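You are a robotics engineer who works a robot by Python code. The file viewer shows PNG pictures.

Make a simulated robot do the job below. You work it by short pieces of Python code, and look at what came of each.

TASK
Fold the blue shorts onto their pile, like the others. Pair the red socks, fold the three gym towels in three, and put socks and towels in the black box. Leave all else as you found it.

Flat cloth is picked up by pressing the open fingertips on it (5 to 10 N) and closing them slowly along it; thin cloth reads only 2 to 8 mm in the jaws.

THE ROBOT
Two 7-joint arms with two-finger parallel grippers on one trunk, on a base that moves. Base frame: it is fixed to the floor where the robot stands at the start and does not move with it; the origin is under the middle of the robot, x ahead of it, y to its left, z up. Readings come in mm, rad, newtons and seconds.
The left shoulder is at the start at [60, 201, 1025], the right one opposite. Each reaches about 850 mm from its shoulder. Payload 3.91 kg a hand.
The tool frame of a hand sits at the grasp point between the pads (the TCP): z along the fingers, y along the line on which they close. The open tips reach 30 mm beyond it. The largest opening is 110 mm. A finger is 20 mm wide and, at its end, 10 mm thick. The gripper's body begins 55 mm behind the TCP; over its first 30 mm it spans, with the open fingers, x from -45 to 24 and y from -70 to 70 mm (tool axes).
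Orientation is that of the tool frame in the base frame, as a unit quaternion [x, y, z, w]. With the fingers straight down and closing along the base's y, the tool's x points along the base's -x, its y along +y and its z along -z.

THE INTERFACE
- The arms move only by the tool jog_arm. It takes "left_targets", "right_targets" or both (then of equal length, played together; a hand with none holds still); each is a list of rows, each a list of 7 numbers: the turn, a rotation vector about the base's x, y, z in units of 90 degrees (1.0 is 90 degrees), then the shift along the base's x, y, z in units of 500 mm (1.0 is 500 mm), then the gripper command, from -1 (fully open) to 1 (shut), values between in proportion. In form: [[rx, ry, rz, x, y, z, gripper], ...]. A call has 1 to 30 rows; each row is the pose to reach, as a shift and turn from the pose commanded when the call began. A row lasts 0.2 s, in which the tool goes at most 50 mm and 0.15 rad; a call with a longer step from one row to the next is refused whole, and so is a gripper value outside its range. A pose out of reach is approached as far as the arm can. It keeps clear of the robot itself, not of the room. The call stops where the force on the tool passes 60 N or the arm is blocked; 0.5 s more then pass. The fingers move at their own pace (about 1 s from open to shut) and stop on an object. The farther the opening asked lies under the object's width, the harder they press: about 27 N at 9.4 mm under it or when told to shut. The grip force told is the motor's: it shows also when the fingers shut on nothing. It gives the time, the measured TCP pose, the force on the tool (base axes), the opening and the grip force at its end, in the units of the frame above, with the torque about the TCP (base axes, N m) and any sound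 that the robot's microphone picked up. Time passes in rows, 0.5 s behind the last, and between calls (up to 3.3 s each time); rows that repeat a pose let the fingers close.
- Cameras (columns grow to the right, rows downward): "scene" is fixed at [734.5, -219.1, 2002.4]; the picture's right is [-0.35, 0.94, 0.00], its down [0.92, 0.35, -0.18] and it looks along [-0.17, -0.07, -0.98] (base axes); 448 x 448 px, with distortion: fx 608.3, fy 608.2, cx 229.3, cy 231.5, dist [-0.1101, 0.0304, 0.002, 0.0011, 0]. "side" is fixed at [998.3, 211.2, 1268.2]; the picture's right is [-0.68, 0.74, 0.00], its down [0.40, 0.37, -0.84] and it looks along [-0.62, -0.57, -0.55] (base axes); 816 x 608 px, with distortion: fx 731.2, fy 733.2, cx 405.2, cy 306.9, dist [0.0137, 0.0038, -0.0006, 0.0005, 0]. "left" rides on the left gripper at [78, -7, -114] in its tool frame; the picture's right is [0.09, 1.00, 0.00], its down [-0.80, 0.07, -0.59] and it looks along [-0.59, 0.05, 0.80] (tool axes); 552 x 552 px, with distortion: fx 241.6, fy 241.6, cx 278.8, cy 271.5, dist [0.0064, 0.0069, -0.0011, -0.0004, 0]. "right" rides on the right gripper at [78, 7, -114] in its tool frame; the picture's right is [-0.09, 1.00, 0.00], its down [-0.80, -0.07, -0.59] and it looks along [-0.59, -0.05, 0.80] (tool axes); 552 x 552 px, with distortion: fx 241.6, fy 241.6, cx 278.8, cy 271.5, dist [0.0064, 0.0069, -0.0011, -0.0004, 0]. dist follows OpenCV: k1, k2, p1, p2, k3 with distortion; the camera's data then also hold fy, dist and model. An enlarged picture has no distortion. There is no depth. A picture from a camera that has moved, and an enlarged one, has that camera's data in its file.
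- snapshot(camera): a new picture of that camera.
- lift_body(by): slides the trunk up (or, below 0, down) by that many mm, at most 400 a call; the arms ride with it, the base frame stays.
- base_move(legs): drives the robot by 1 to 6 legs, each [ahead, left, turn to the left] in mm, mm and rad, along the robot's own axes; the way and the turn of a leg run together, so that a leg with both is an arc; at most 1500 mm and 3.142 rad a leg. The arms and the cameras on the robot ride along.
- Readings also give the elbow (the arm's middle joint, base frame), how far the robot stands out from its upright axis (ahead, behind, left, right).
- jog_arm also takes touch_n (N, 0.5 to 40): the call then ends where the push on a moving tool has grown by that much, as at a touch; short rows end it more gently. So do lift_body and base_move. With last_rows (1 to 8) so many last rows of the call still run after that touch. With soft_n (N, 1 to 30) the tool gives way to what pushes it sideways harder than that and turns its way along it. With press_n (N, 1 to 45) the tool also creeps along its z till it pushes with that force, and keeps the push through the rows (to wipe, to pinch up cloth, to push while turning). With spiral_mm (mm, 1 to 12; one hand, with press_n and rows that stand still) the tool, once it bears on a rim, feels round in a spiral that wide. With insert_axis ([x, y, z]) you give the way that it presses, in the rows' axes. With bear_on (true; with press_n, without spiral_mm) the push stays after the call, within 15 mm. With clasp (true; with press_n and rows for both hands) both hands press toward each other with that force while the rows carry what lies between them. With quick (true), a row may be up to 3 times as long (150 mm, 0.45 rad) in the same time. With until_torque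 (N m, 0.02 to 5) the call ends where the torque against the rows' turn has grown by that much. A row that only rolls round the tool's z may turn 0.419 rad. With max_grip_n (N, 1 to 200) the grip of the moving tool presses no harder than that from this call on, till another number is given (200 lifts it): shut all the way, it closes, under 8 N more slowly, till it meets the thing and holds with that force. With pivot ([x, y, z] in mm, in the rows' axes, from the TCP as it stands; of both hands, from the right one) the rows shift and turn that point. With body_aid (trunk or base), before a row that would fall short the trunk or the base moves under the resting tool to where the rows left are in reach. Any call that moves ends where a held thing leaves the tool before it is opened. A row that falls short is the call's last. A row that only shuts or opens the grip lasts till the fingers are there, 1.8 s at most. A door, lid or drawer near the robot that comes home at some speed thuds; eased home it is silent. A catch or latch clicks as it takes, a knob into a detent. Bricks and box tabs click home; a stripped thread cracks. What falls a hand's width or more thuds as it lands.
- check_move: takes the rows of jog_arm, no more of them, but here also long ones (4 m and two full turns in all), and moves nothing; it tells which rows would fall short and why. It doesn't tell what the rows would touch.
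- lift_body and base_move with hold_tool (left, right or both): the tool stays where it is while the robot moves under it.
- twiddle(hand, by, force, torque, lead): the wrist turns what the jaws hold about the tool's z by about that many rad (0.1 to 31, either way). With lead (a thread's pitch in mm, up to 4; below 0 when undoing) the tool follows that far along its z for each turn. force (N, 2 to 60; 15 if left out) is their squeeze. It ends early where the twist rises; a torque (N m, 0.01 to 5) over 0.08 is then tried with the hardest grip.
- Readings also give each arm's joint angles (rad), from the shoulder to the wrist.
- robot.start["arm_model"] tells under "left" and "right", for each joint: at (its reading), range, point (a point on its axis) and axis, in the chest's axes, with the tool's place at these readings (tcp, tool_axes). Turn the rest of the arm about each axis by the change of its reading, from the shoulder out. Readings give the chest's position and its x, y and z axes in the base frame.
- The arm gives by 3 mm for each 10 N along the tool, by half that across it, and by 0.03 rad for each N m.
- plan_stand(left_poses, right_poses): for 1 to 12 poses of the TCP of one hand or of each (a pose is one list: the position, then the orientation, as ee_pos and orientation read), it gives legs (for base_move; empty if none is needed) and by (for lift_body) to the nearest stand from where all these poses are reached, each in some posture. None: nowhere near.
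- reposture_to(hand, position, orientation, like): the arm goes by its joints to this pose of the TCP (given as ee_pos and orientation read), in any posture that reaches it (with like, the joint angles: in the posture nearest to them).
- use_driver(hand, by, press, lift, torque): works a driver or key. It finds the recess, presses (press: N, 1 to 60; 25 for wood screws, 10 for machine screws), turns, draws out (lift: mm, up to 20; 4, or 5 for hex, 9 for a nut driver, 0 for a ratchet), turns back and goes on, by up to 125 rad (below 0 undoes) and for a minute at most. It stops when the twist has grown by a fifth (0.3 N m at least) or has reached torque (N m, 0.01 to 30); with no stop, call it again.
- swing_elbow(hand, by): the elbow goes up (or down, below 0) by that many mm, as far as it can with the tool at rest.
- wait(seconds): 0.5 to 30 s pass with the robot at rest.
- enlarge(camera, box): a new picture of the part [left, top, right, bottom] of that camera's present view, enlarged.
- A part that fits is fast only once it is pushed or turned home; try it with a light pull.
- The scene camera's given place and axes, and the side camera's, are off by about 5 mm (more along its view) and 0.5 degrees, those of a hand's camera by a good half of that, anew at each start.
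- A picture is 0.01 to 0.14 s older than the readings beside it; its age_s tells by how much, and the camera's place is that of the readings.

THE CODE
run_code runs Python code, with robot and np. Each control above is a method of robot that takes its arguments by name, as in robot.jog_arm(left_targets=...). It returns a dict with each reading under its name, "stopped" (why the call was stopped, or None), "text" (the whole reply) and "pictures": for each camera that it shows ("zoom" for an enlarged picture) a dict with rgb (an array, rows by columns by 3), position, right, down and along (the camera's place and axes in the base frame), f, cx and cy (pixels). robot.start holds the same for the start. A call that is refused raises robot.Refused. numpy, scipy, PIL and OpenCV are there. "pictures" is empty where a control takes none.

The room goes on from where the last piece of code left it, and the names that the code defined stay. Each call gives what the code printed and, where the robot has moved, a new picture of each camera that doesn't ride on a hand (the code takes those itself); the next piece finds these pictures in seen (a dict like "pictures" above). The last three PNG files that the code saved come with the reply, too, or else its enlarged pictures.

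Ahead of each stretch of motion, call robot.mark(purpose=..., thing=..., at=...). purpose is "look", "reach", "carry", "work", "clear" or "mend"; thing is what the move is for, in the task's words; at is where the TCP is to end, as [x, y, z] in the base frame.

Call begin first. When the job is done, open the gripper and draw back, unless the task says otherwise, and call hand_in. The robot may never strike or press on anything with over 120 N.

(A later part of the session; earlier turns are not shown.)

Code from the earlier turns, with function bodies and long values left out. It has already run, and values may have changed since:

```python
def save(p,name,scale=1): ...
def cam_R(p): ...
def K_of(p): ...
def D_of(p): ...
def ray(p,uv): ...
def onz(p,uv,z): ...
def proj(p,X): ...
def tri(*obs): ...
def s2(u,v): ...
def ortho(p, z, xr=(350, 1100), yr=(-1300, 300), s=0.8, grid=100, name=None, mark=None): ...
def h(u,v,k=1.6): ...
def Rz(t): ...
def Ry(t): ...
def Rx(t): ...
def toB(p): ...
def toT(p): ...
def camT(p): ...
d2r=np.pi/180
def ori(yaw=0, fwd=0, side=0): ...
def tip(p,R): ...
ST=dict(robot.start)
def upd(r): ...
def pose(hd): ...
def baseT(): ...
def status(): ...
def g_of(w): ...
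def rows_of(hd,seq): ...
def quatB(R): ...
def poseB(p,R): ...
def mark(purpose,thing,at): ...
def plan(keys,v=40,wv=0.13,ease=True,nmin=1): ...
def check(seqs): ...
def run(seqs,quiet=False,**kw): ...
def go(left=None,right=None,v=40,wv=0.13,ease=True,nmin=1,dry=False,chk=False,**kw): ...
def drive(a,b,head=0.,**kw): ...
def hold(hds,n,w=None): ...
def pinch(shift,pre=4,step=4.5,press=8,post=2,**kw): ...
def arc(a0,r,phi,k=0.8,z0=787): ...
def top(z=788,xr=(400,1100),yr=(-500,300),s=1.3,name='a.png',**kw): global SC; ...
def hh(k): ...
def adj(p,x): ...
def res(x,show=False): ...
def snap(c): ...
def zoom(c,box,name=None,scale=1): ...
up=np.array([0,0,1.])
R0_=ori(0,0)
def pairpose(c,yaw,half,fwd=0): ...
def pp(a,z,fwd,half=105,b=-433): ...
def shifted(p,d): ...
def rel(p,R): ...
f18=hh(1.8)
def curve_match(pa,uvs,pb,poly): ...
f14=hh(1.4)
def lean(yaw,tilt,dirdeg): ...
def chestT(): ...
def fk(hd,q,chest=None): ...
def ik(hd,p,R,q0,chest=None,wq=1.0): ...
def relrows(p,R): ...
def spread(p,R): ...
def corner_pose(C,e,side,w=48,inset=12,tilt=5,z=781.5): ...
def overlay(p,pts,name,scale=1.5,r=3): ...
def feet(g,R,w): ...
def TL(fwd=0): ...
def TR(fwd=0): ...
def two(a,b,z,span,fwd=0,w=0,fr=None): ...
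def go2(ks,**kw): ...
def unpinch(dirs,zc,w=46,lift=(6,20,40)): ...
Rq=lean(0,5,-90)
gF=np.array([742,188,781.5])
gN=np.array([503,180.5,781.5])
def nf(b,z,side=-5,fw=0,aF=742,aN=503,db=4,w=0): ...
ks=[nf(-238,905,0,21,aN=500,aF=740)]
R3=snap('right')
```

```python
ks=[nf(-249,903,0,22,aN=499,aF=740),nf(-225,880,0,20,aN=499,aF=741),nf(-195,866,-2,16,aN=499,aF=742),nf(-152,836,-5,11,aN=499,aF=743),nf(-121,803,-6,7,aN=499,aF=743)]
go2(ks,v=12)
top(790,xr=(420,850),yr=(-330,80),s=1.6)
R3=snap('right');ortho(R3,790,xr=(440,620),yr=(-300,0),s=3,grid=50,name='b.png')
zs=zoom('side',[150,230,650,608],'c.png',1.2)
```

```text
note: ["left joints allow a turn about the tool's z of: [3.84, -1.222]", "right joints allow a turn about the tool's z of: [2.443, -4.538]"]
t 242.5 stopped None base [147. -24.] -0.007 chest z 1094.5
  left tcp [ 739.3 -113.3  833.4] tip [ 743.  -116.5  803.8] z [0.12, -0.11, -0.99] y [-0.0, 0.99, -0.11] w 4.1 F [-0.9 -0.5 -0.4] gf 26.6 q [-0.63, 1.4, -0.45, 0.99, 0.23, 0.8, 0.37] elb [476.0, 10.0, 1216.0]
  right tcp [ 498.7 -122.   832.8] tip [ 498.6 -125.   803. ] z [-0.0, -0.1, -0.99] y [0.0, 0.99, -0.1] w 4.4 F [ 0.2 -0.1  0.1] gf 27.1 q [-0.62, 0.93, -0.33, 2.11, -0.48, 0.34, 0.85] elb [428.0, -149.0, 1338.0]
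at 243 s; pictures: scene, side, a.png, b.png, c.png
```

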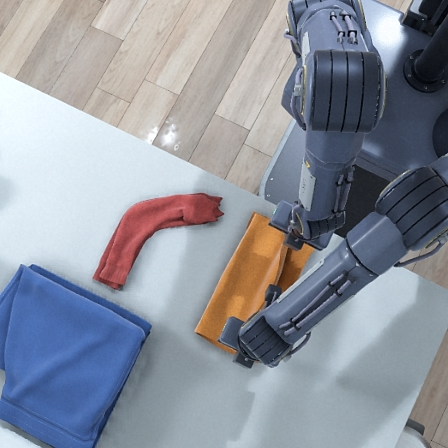

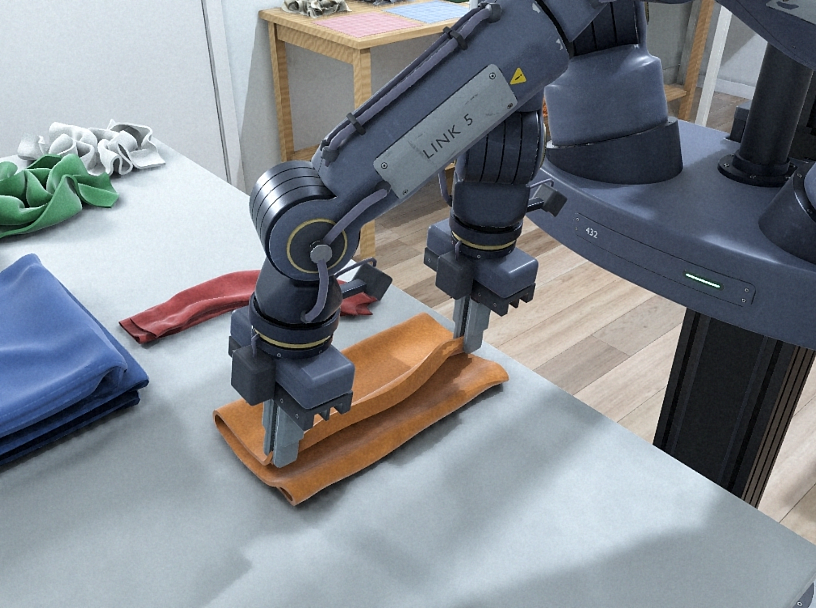

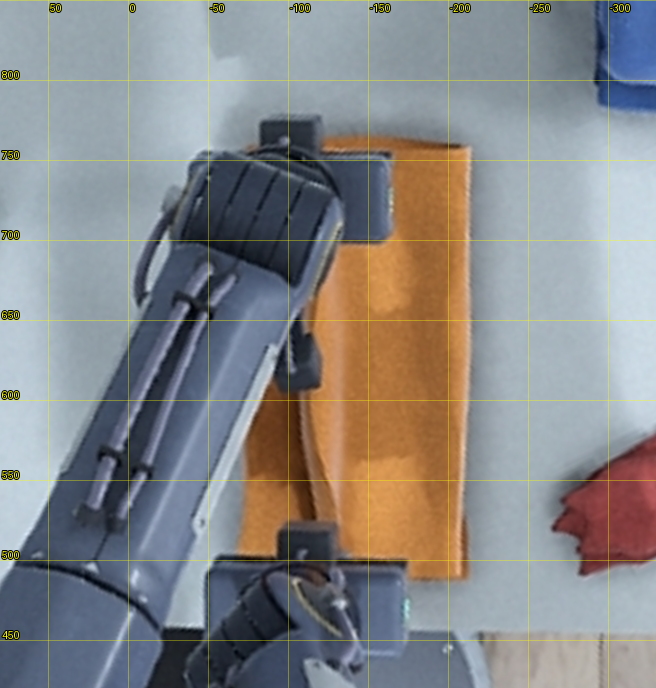

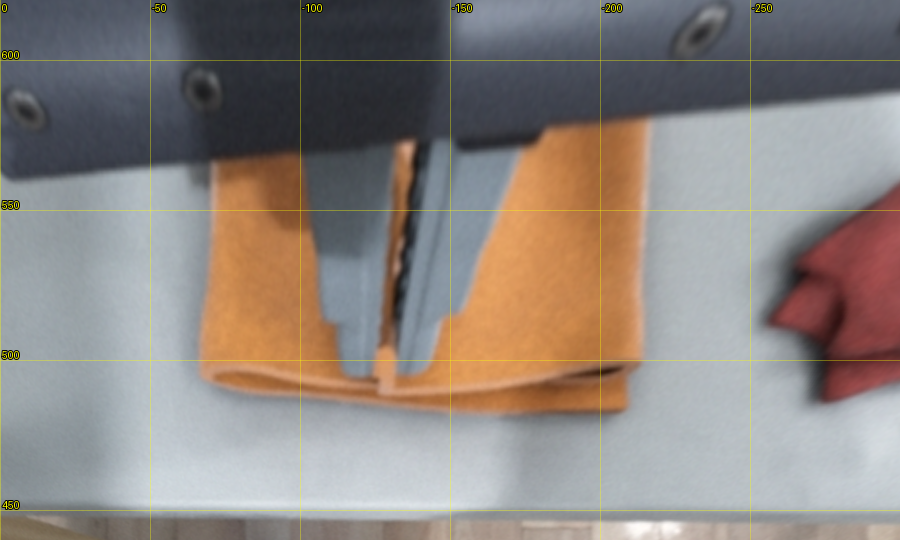

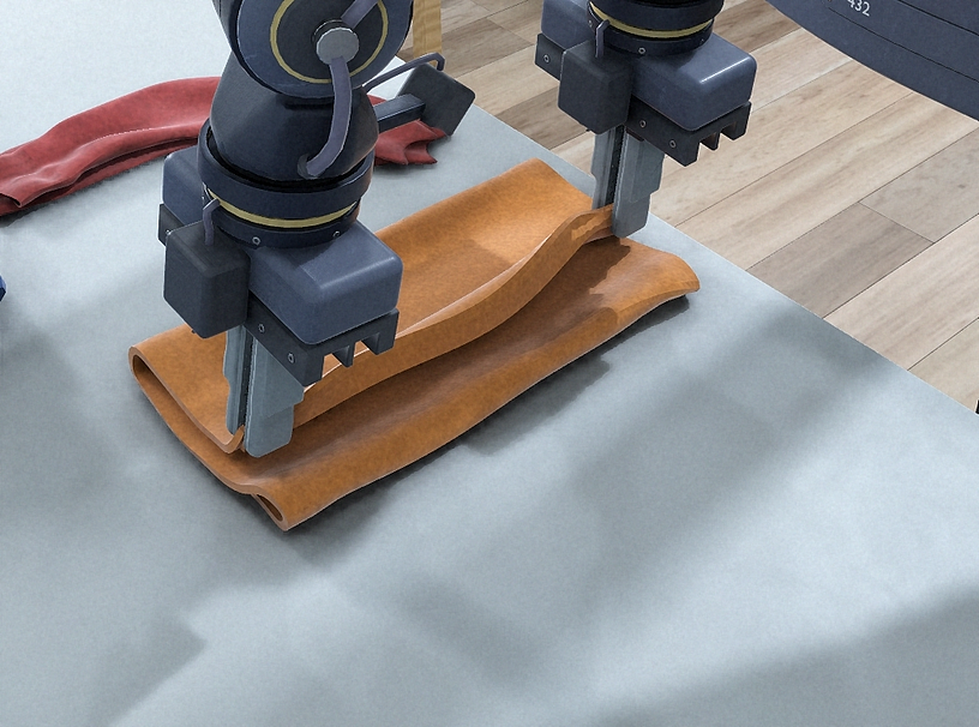

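```python
go2([nf(-117,796,-5,4,aN=499,aF=743)],v=5,quiet=True)
mark('clear','gym towels',[742,-95,900])
unpinch({'left':[0,1,0],'right':[0,1,0]},794,w=44)
top(792,xr=(420,850),yr=(-330,80),s=1.6)
zs=zoom('side',[150,230,650,608],'c.png',1.2)
status()
```

```text
note: ["left joints allow a turn about the tool's z of: [3.84, -1.396]", "right joints allow a turn about the tool's z of: [2.618, -4.538]"]
  note: ["left joints allow a turn about the tool's z of: [3.84, -1.571]", "right joints allow a turn about the tool's z of: [3.316, -4.538]"]
t 246.2 stopped None base [147. -24.] -0.007 chest z 1094.9
  left tcp [740.7 -88.1 864. ] tip [742.7 -90.6 834.2] z [0.07, -0.08, -0.99] y [0.0, 1.0, -0.08] w 44.0 F [-0.1 -0.1 -0.3] gf 0.1 q [-0.61, 1.33, -0.45, 0.99, 0.21, 0.92, 0.34] elb [478.0, 26.0, 1234.0]
  right tcp [498.6 -97.6 863.8] tip [ 498.7 -100.1  833.9] z [0.0, -0.09, -1.0] y [0.0, 1.0, -0.09] w 44.4 F [ 0.3 -0.1  0.1] gf 0.1 q [-0.65, 0.85, -0.26, 2.09, -0.46, 0.45, 0.88] elb [408.0, -160.0, 1358.0]
at 246 s; pictures: scene, side, a.png, c.png
```

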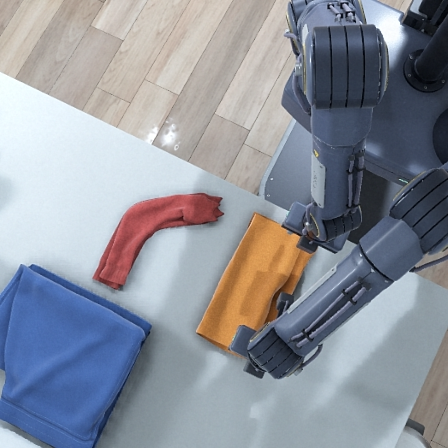

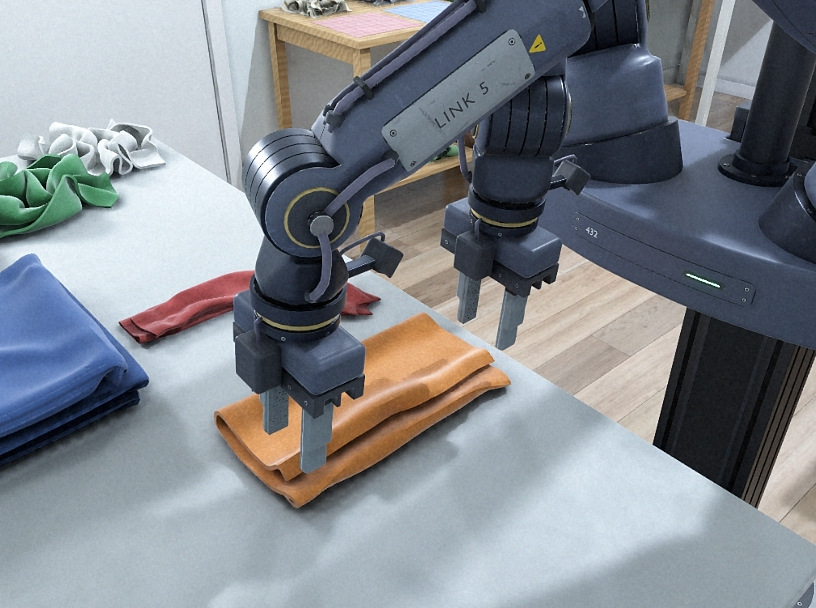

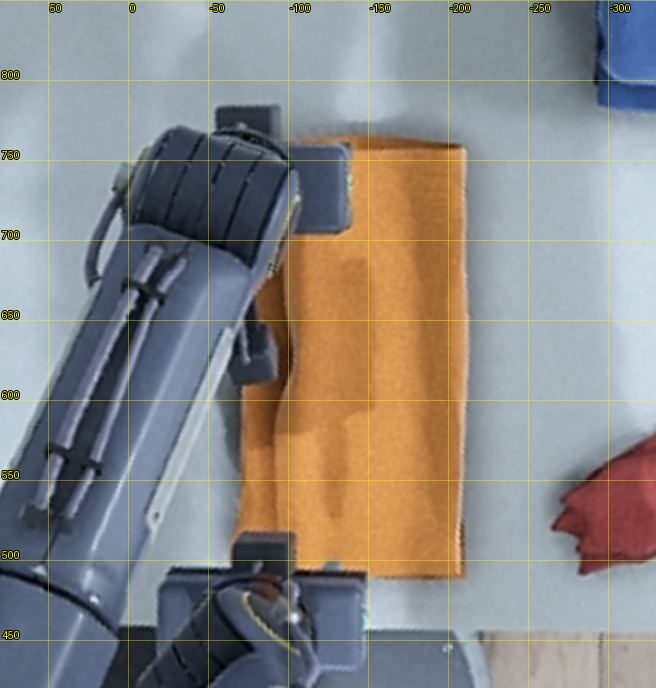

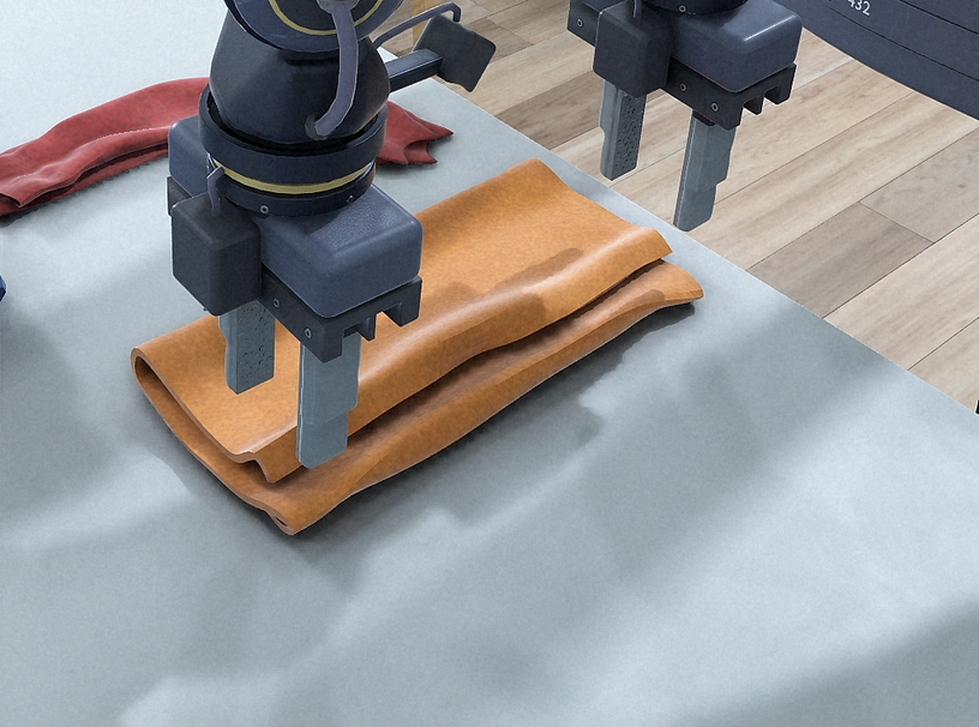

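```python
mark('reach','gym towels',[620,-700,950])
go(left=[(tip([640,85,955],R0_),R0_,48)],right=[(tip([610,-165,955],R0_),R0_,48)],v=40,quiet=True)
drive(170,-810,0);status()
L4=snap('left');R4=snap('right');save(L4,'b.png',1.6);save(R4,'c.png',1.6)
top(792,xr=(420,850),yr=(-500,80),s=1.6)
```

```text
note: ["left joints allow a turn about the tool's z of: [3.84, -3.491]", "right joints allow a turn about the tool's z of: [3.665, -3.84]"]
t 253.1 stopped None base [ 171. -809.] 0.002 chest z 1095.4
  left tcp [ 661.5 -697.7  984.7] tip [ 661.5 -697.9  954.7] z [0.0, -0.01, -1.0] y [-0.0, 1.0, -0.01] w 47.0 F [-0.6 -0.3 -0.6] gf 0.1 q [-0.67, 0.76, -0.6, 1.62, 0.08, 0.93, 0.15] elb [411.0, -659.0, 1376.0]
  right tcp [ 633.1 -946.2  985.1] tip [ 633.1 -946.4  955.1] z [-0.0, -0.01, -1.0] y [-0.01, 1.0, -0.01] w 47.4 F [-0.3 -0.   0.1] gf 0.0 q [-0.34, 0.59, -0.14, 1.74, -0.34, 0.92, 0.43] elb [406.0, -1049.0, 1381.0]
at 253 s; pictures: scene, side, b.png, c.png, a.png
```

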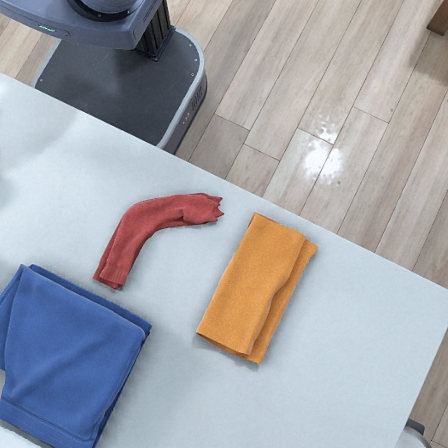

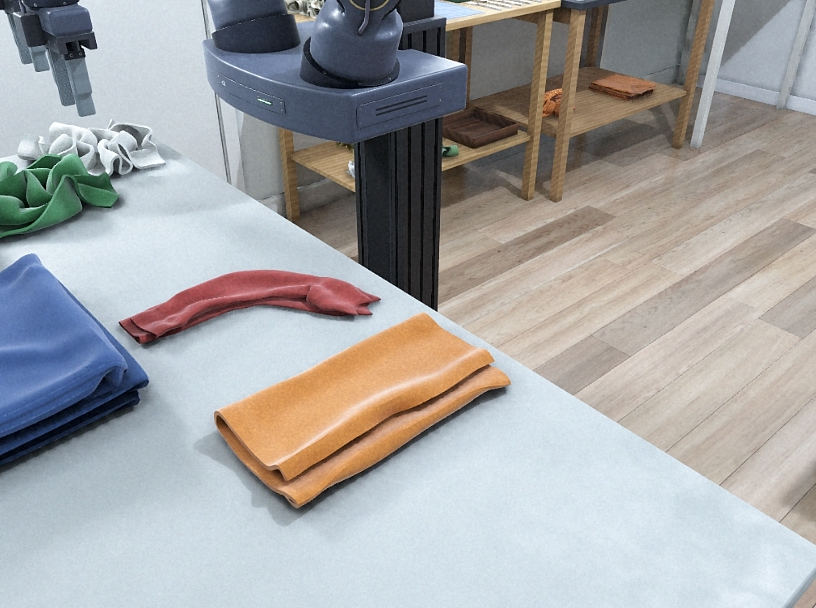

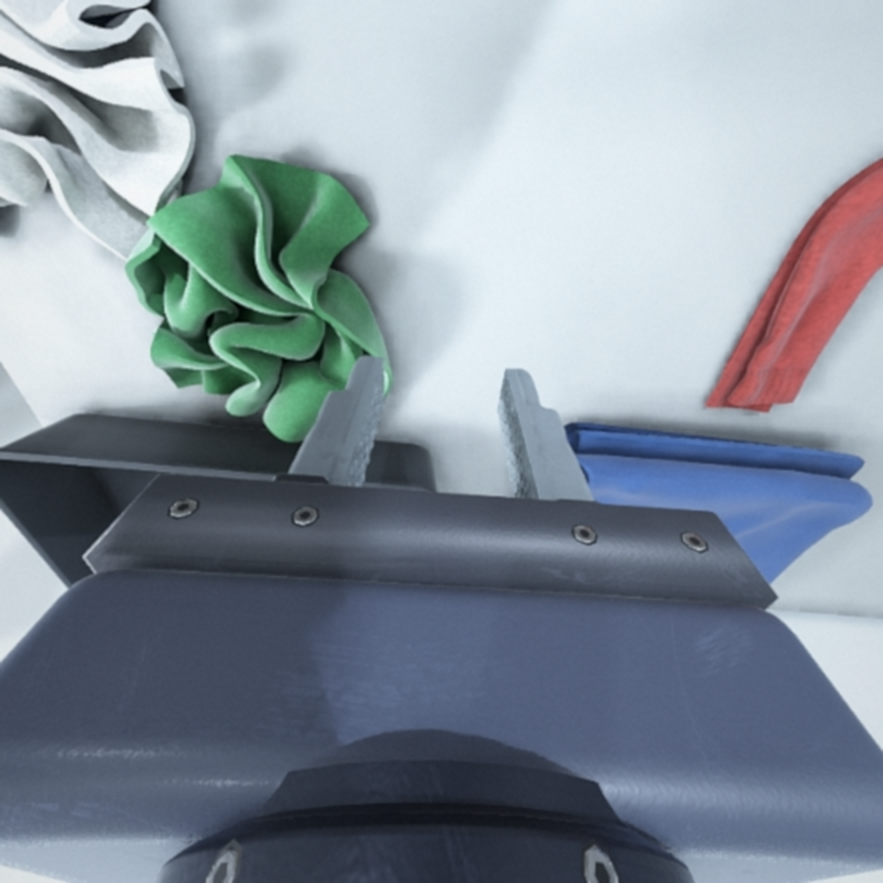

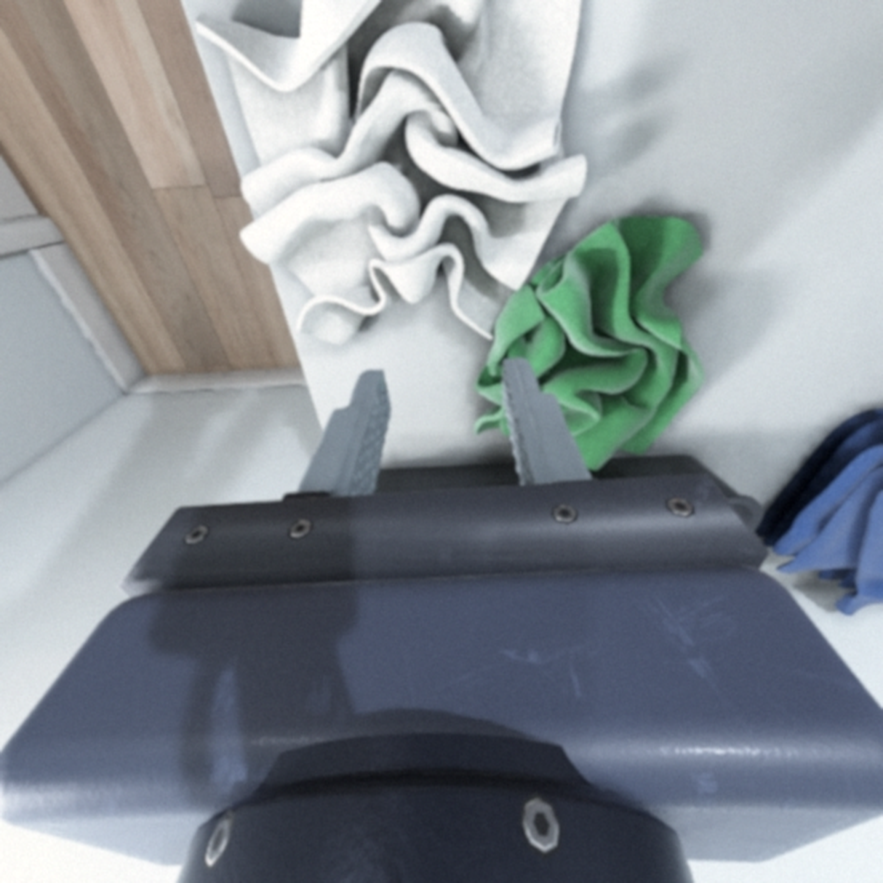

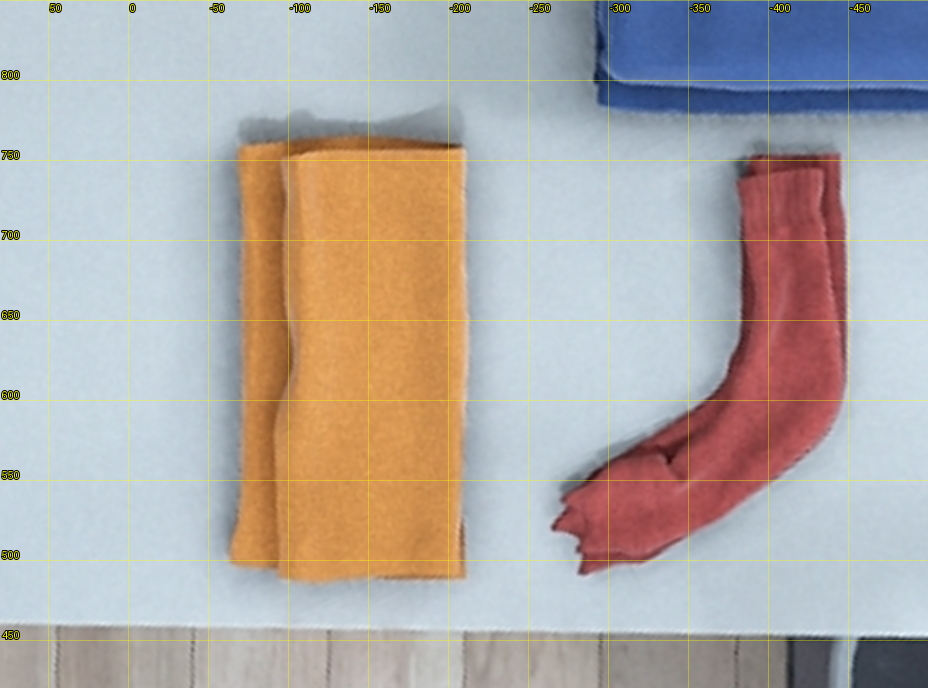

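```python
zg_l=zoom('left',[65,85,260,280],'a.png',1.8)
zg_r=zoom('right',[280,120,460,300],'b.png',1.8)
zg_s=zoom('side',[0,110,180,245],'c.png',1.4)
```

```text
at 253 s; pictures: a.png, b.png, c.png
```

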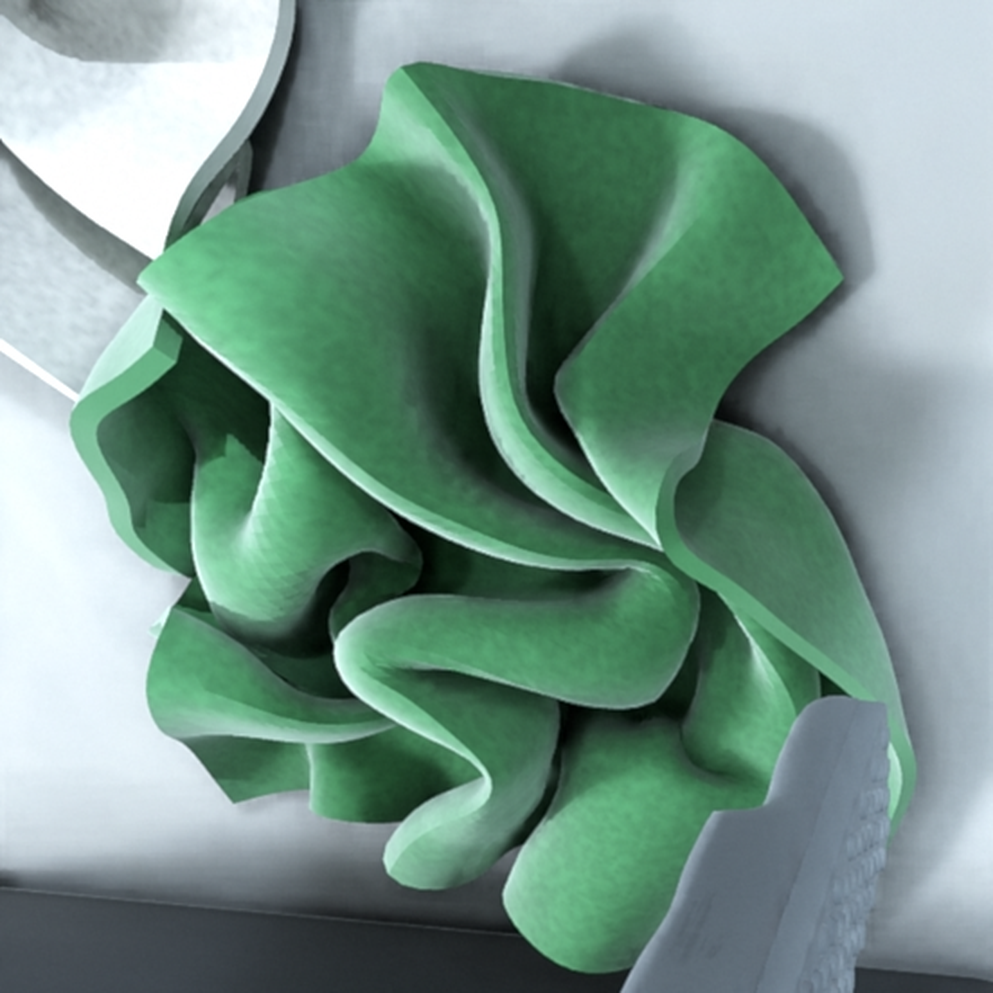

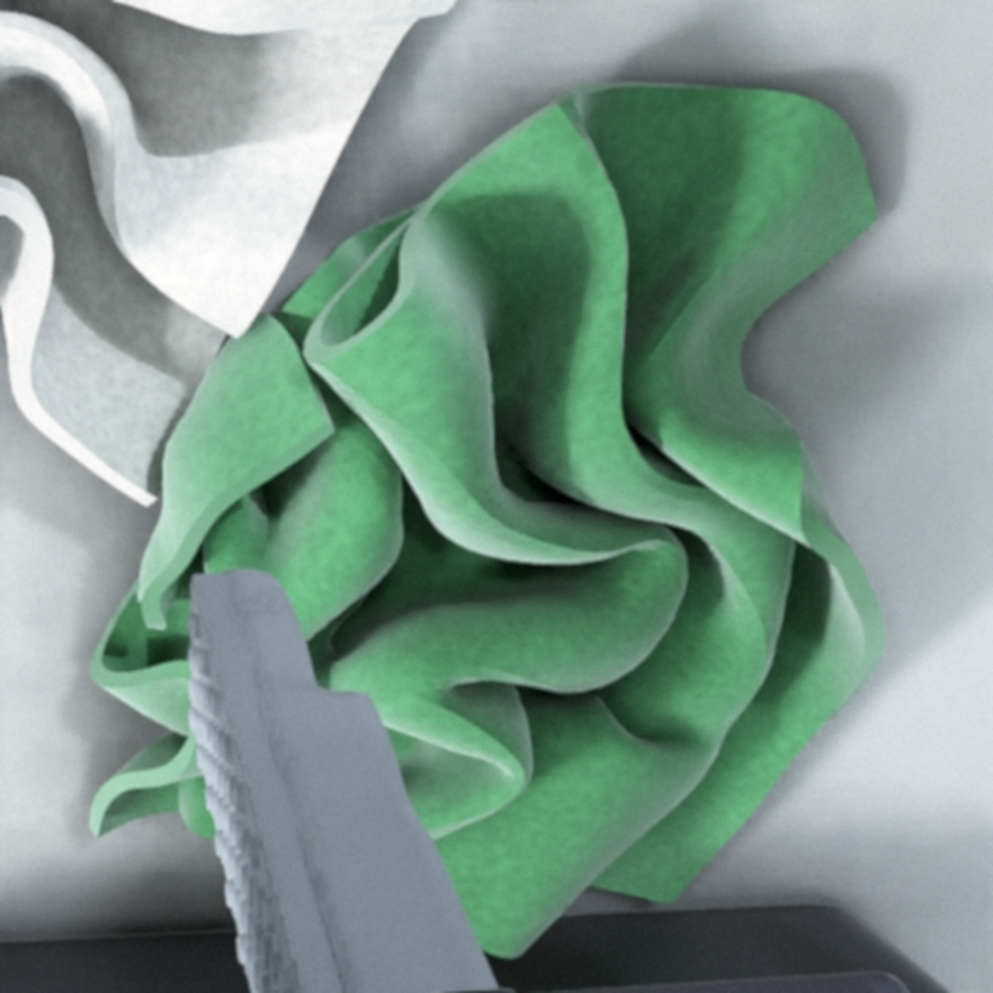

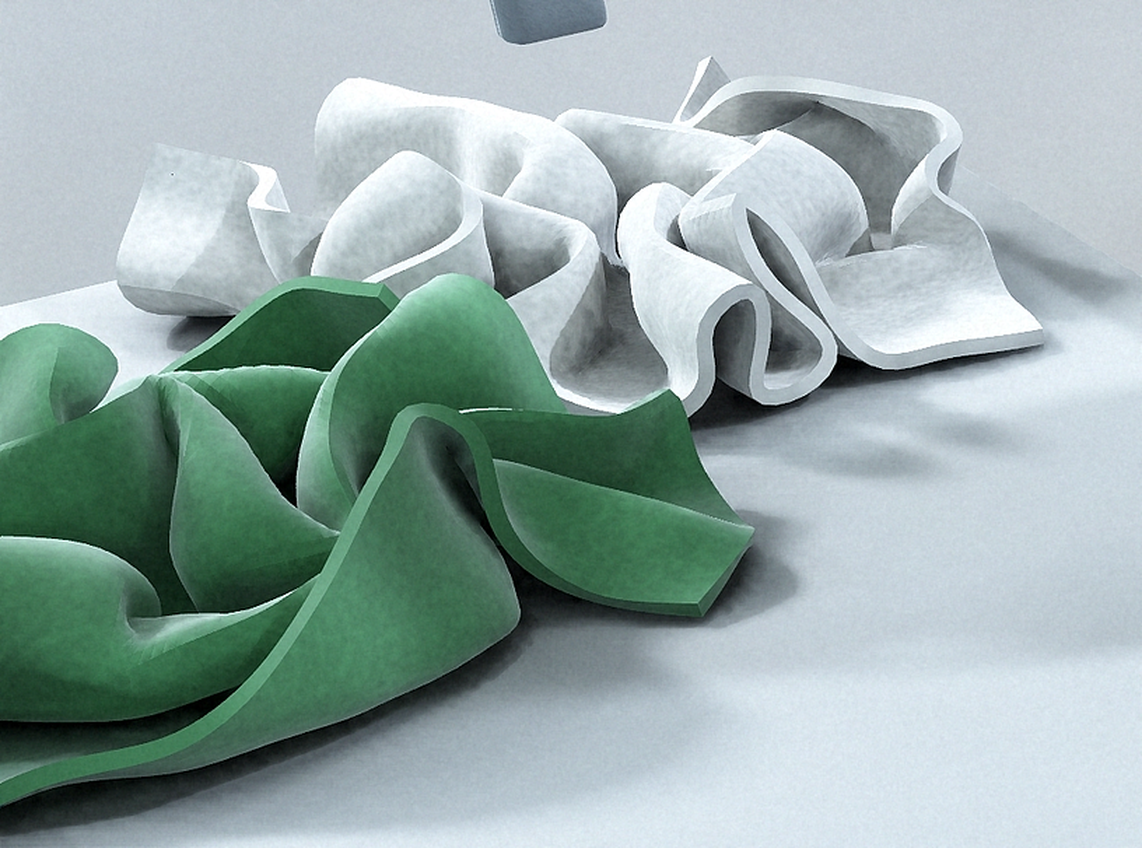

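```python
print('G1',tri((zg_l,f18(843,278)),(zg_r,f18(877,215)),(zg_s,f14(701,606))))
print('near edge pt',tri((zg_l,f18(715,124)),(zg_r,f18(825,103)),(zg_s,f14(752,528))))
print('loop top',tri((zg_l,f18(668,520)),(zg_r,f18(801,540)),(zg_s,f14(420,408))))
print('G2',onz(zg_r,f18(680,902),784),onz(zg_r,f18(600,886),784),onz(zg_r,f18(780,778),784),onz(zg_r,f18(883,650),786))
print('left edge from G1',onz(zg_l,[f18(780,335),f18(735,375)],785),onz(zg_s,[f14(640,603),f14(580,590)],785))
ortho(zg_r,784,xr=(580,860),yr=(-950,-680),s=3,grid=50,name='a.png');ortho(zg_l,784,xr=(580,860),yr=(-950,-680),s=3,grid=50,name='b.png')
```

```text
G1 (array([ 632.2, -757.5,  783.4]), [1.2, 0.9, 0.7])
near edge pt (array([ 607.1, -780.2,  790.3]), [3.2, 2.6, 2.1])
loop top (array([ 675.9, -786.4,  838.7]), [3.6, 4.2, 1.1])
G2 [ 823.1 -757.2  784. ] [ 815.1 -782.1  784. ] [ 779.6 -739.2  784. ] [ 739.2 -724.5  786. ]
left edge from G1 [[ 645.5 -773.   785. ]
 [ 655.  -784.   785. ]] [[ 644.  -763.9  785. ]
 [ 652.  -780.8  785. ]]
at 253 s; pictures: a.png, b.png
```

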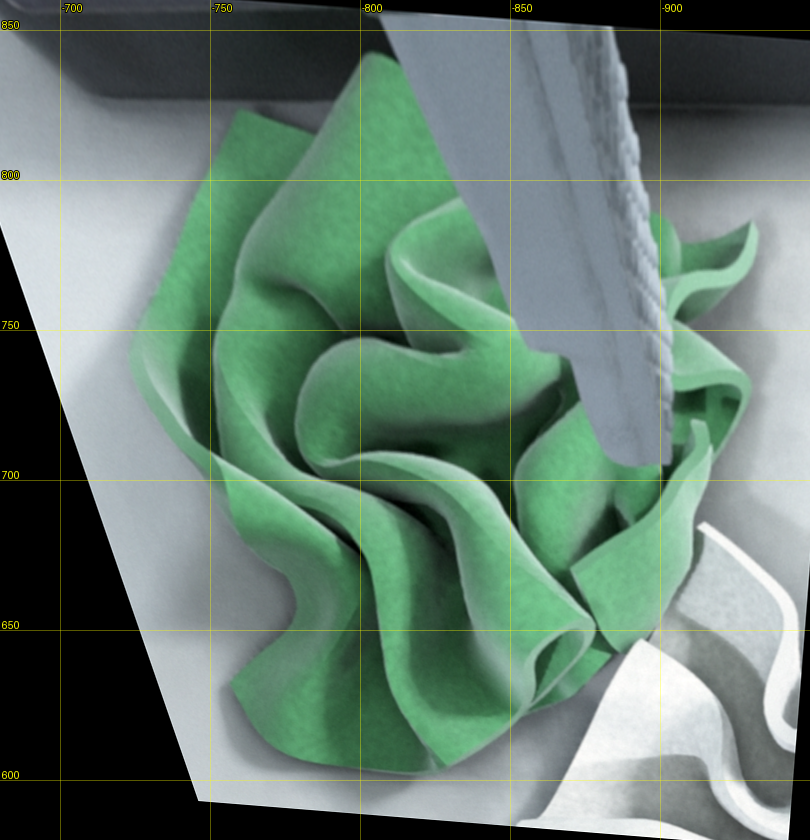

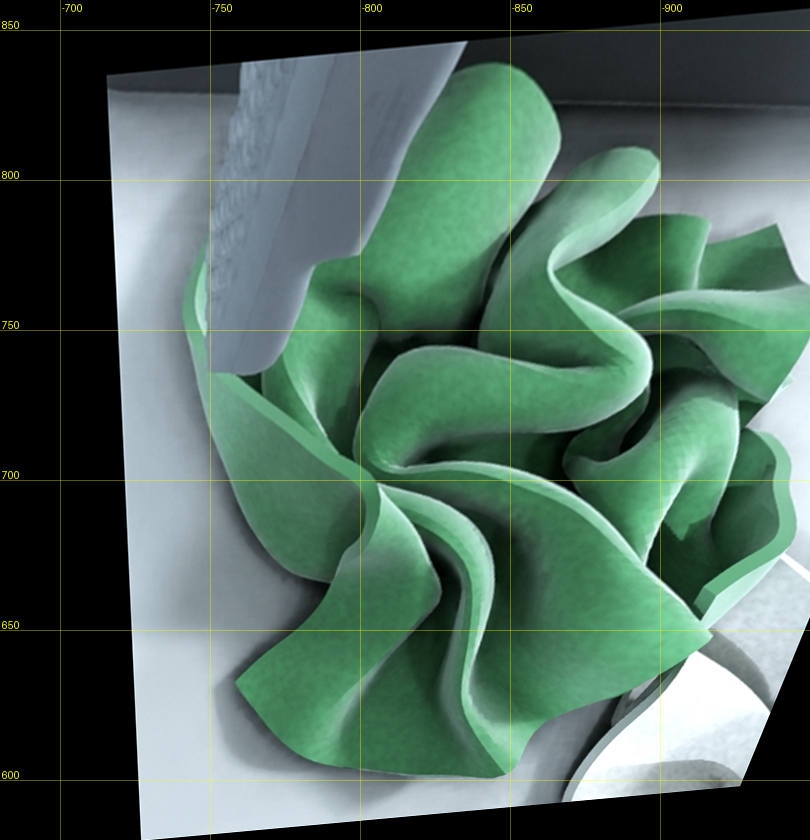

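```python
g1,R1g=corner_pose((632,-757.5),-128,-1,w=46,inset=12)
g1=g1-np.array([np.cos(-128*d2r),np.sin(-128*d2r),0])*1.5
RL2=ori(-10,10)
kl=[(tip([740,-660,940],RL2),RL2,44),(tip([790,-690,925],RL2),RL2,44)]
kr=[(tip(g1+[0,-25,90],R1g),R1g,46),(tip(g1+up*25,R1g),R1g,46)]
q=go(left=kl,right=kr,dry=True)
mark('reach','gym towels',tip(g1,R1g))
go(left=kl,right=kr,v=35)
R3=snap('right');overlay(R3,feet(g1,R1g,46),'a.png')
```

```text
check 9 rows: every row is in reach
  note: ["left joints allow a turn about the tool's z of: [3.491, -2.443]", "right joints allow a turn about the tool's z of: [2.269, -4.887]"]
t 255.8 stopped None base [ 171. -809.] 0.002 chest z 1095.4
  left tcp [ 784.9 -689.9  954.6] tip [ 790.  -689.7  925. ] z [0.17, 0.0, -0.99] y [0.17, 0.99, 0.03] w 44.0 F [-0.6 -0.2 -0.3] gf 0.0 q [-0.47, 0.98, -0.51, 1.25, 0.05, 0.87, -0.04] elb [480.0, -662.0, 1316.0]
  right tcp [ 631.6 -777.3  836.3] tip [ 630.1 -779.4  806.4] z [-0.05, -0.07, -1.0] y [0.61, 0.78, -0.08] w 47.4 F [-0.3 -0.4  0.2] gf 0.1 q [-0.65, 1.18, -0.26, 1.47, -0.14, 0.77, 1.31] elb [477.0, -878.0, 1283.0]
at 256 s; pictures: scene, side, a.png
```

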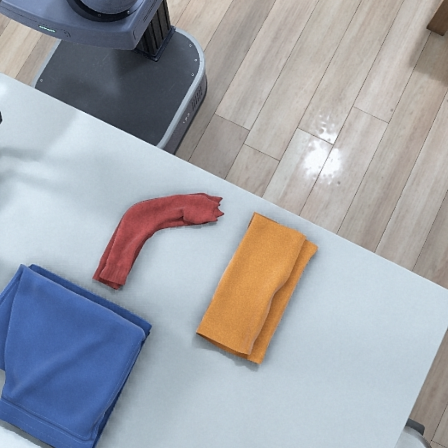

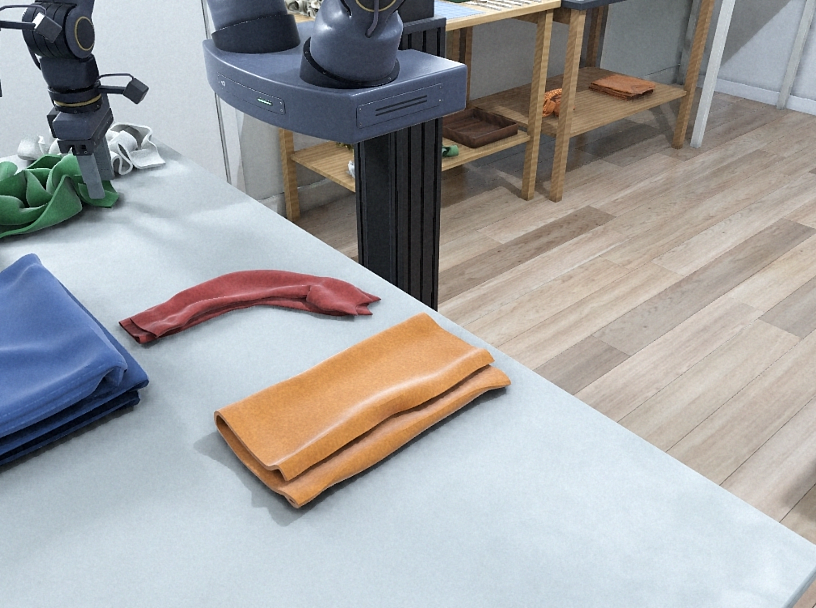

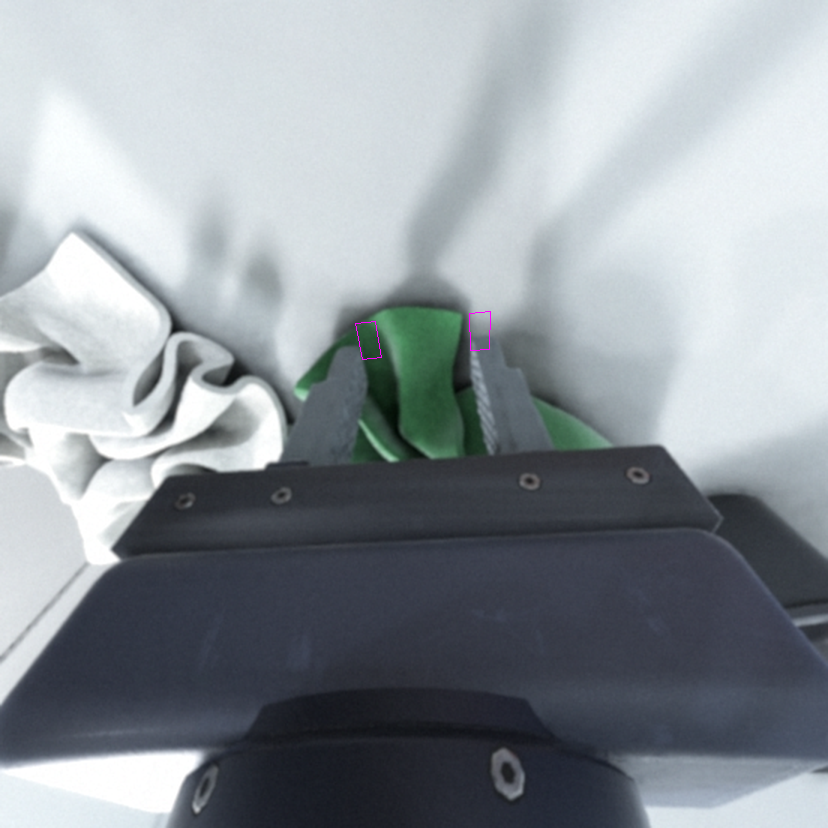

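```python
go(right=[(tip(g1+up*3,R1g),R1g,46)],v=10,quiet=True)
dd=np.array([np.cos(-128*d2r),np.sin(-128*d2r),0])
pinch({'right':dd*14},pre=4,step=5,press=7)
zr=zoom('right',[130,100,430,400],'a.png',1.2)
if ST['right_width']>2.5:
    Rn=lean(0,5,-90)
    mark('work','gym towels',[520,-745,835])
    go(right=[(tip([600,-775,805],R1g),lean(-25,5,-115),0),(tip([518,-742,800],Rn),Rn,0)],v=18)
L3=snap('left');save(L3,'b.png',1.5)
ortho(L3,784,xr=(580,880),yr=(-900,-620),s=3,grid=50,name='c.png')
```

```text
note: ["right joints allow a turn about the tool's z of: [2.269, -4.887]"]
  note: ['left_mean force: [-0.53, -0.02, -0.55]', 'right_mean force: [0.64, 1.3, 6.51]', "right joints allow a turn about the tool's z of: [2.269, -4.887]"]
t 260.4 stopped None base [ 171. -809.] 0.002 chest z 1095.4
  left tcp [ 784.9 -689.8  954.7] tip [ 790.  -689.6  925.1] z [0.17, 0.0, -0.99] y [0.17, 0.99, 0.03] w 44.0 F [-0.5 -0.1 -0.5] gf 0.1 q [-0.47, 0.98, -0.51, 1.25, 0.05, 0.87, -0.04] elb [480.0, -661.0, 1316.0]
  right tcp [ 623.9 -788.   812.5] tip [ 622.3 -790.   782.6] z [-0.05, -0.07, -1.0] y [0.61, 0.79, -0.08] w 10.0 F [0.8 1.4 6.3] gf 27.0 q [-0.63, 1.21, -0.26, 1.51, -0.14, 0.7, 1.3] elb [485.0, -877.0, 1273.0]
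  note: ["right joints allow a turn about the tool's z of: [2.793, -4.712]"]
t 262.6 stopped None base [ 171. -809.] 0.002 chest z 1095.4
  left tcp [ 784.9 -689.8  954.7] tip [ 790.  -689.6  925.1] z [0.17, 0.0, -0.99] y [0.17, 0.99, 0.03] w 44.0 F [-0.6 -0.4 -0.5] gf 0.0 q [-0.46, 0.98, -0.51, 1.24, 0.05, 0.87, -0.04] elb [480.0, -662.0, 1316.0]
  right tcp [ 516.7 -740.6  827.2] tip [ 516.6 -743.4  797.3] z [-0.0, -0.09, -1.0] y [0.0, 1.0, -0.09] w 10.0 F [ 0.  -0.2  0.1] gf 26.8 q [-0.84, 1.14, -0.16, 1.77, -0.33, 0.57, 1.07] elb [433.0, -845.0, 1308.0]
at 263 s; pictures: scene, side, a.png, b.png, c.png
```

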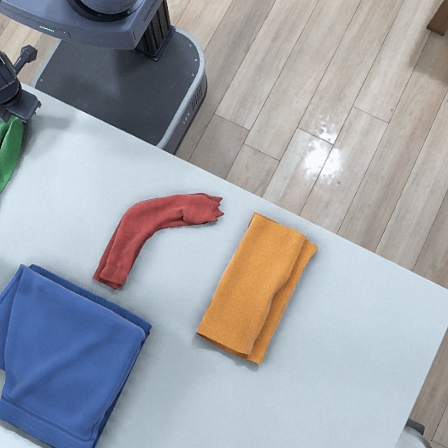

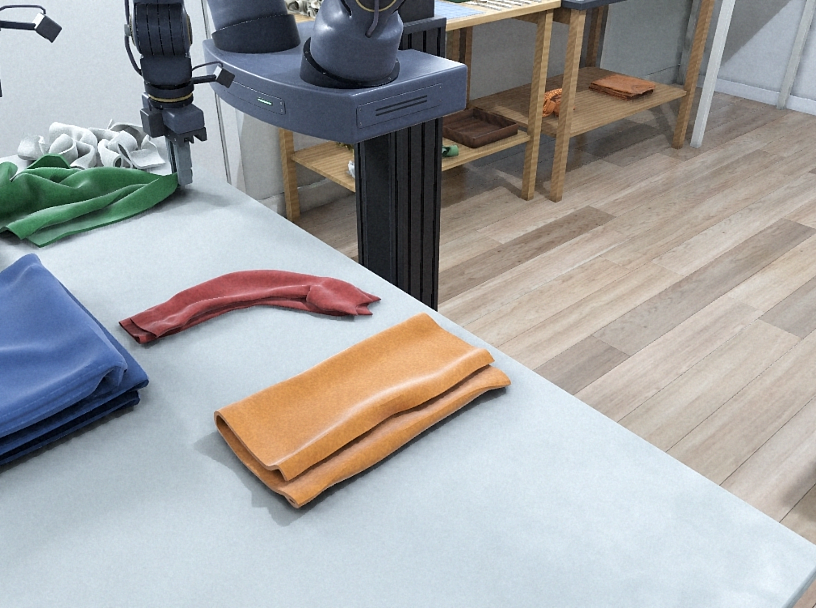

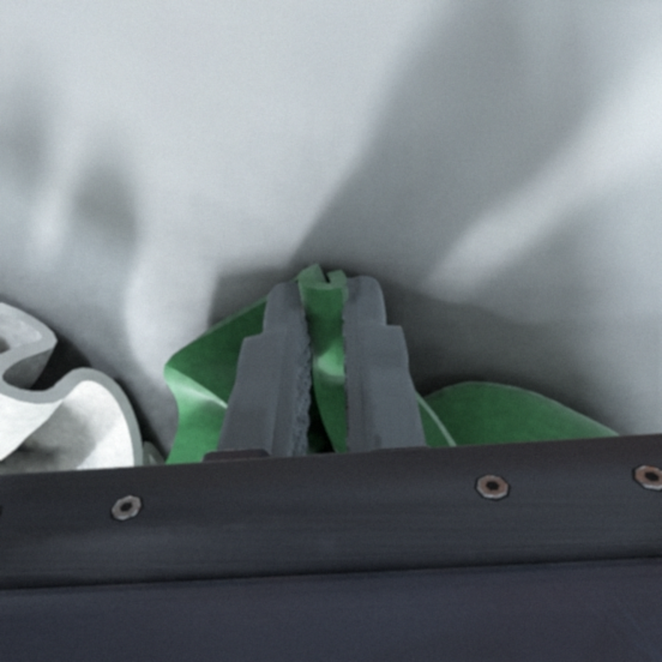

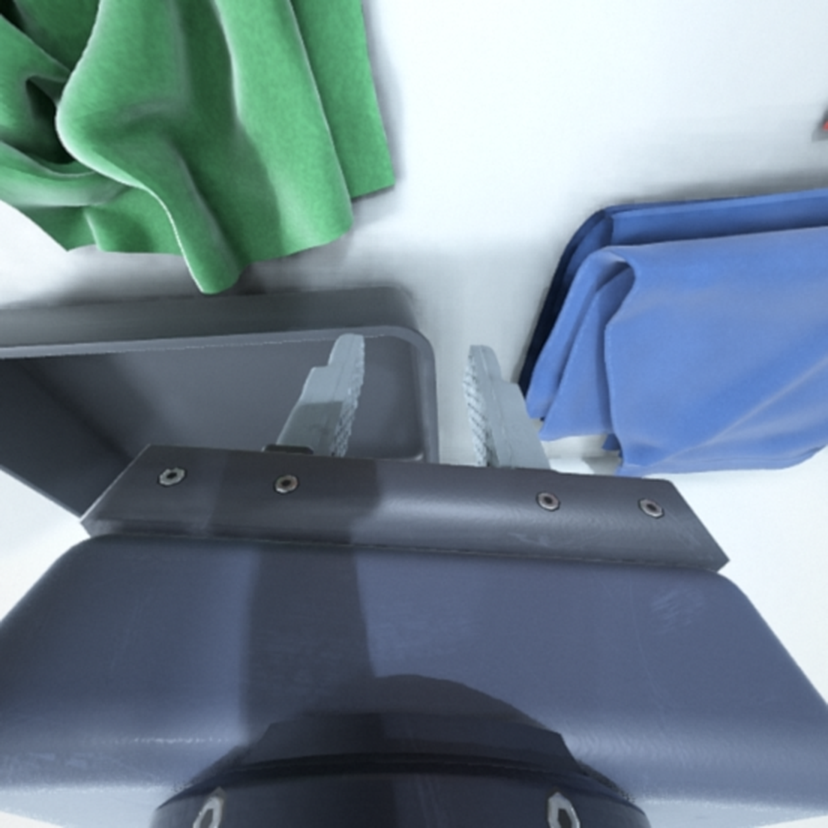

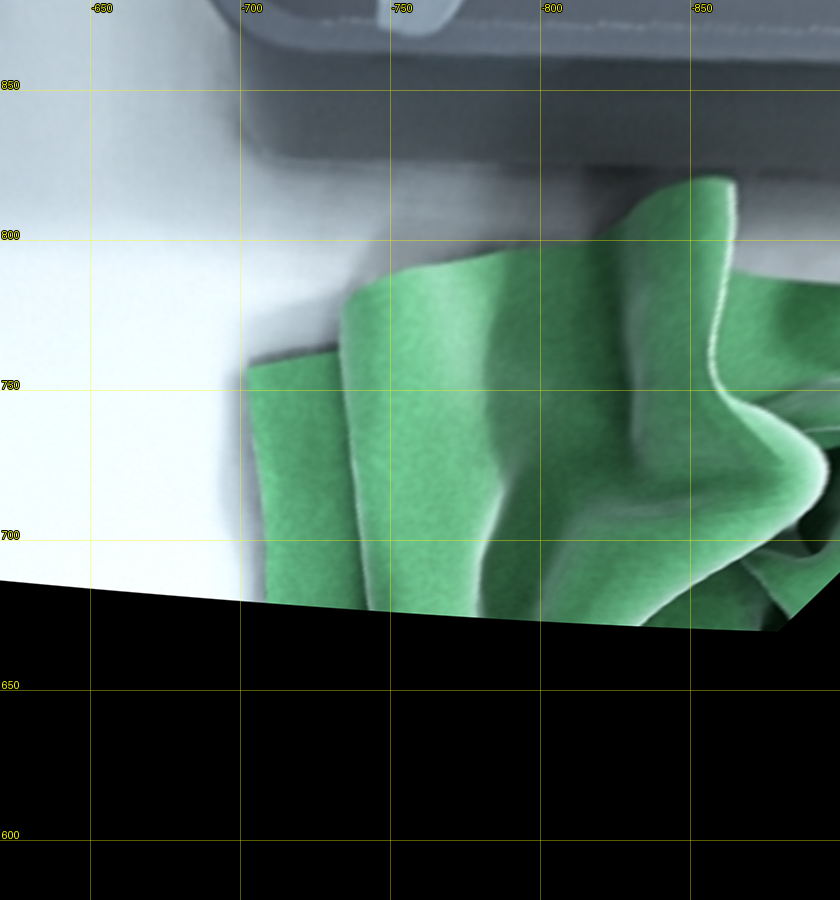

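```python
g2,R2g=corner_pose((758,-702),-82,1,w=40,inset=12)
R2g=lean(8,5,-82)
d2=np.array([np.cos(-82*d2r),np.sin(-82*d2r),0]);g2=g2-d2*1
mark('reach','gym towels',tip(g2,R2g))
go(left=[(tip(g2-d2*18+up*50,R2g),R2g,40),(tip(g2-d2*16+up*7,R2g),R2g,40)],v=25,quiet=True)
go(left=[(tip(g2+up*4,R2g),R2g,40)],v=6,quiet=True)
L3=snap('left');overlay(L3,feet(g2,R2g,40),'a.png')
```

```text
note: ["left joints allow a turn about the tool's z of: [3.84, -1.396]"]
  note: ["left joints allow a turn about the tool's z of: [3.84, -1.047]"]
at 266 s; pictures: scene, side, a.png
```

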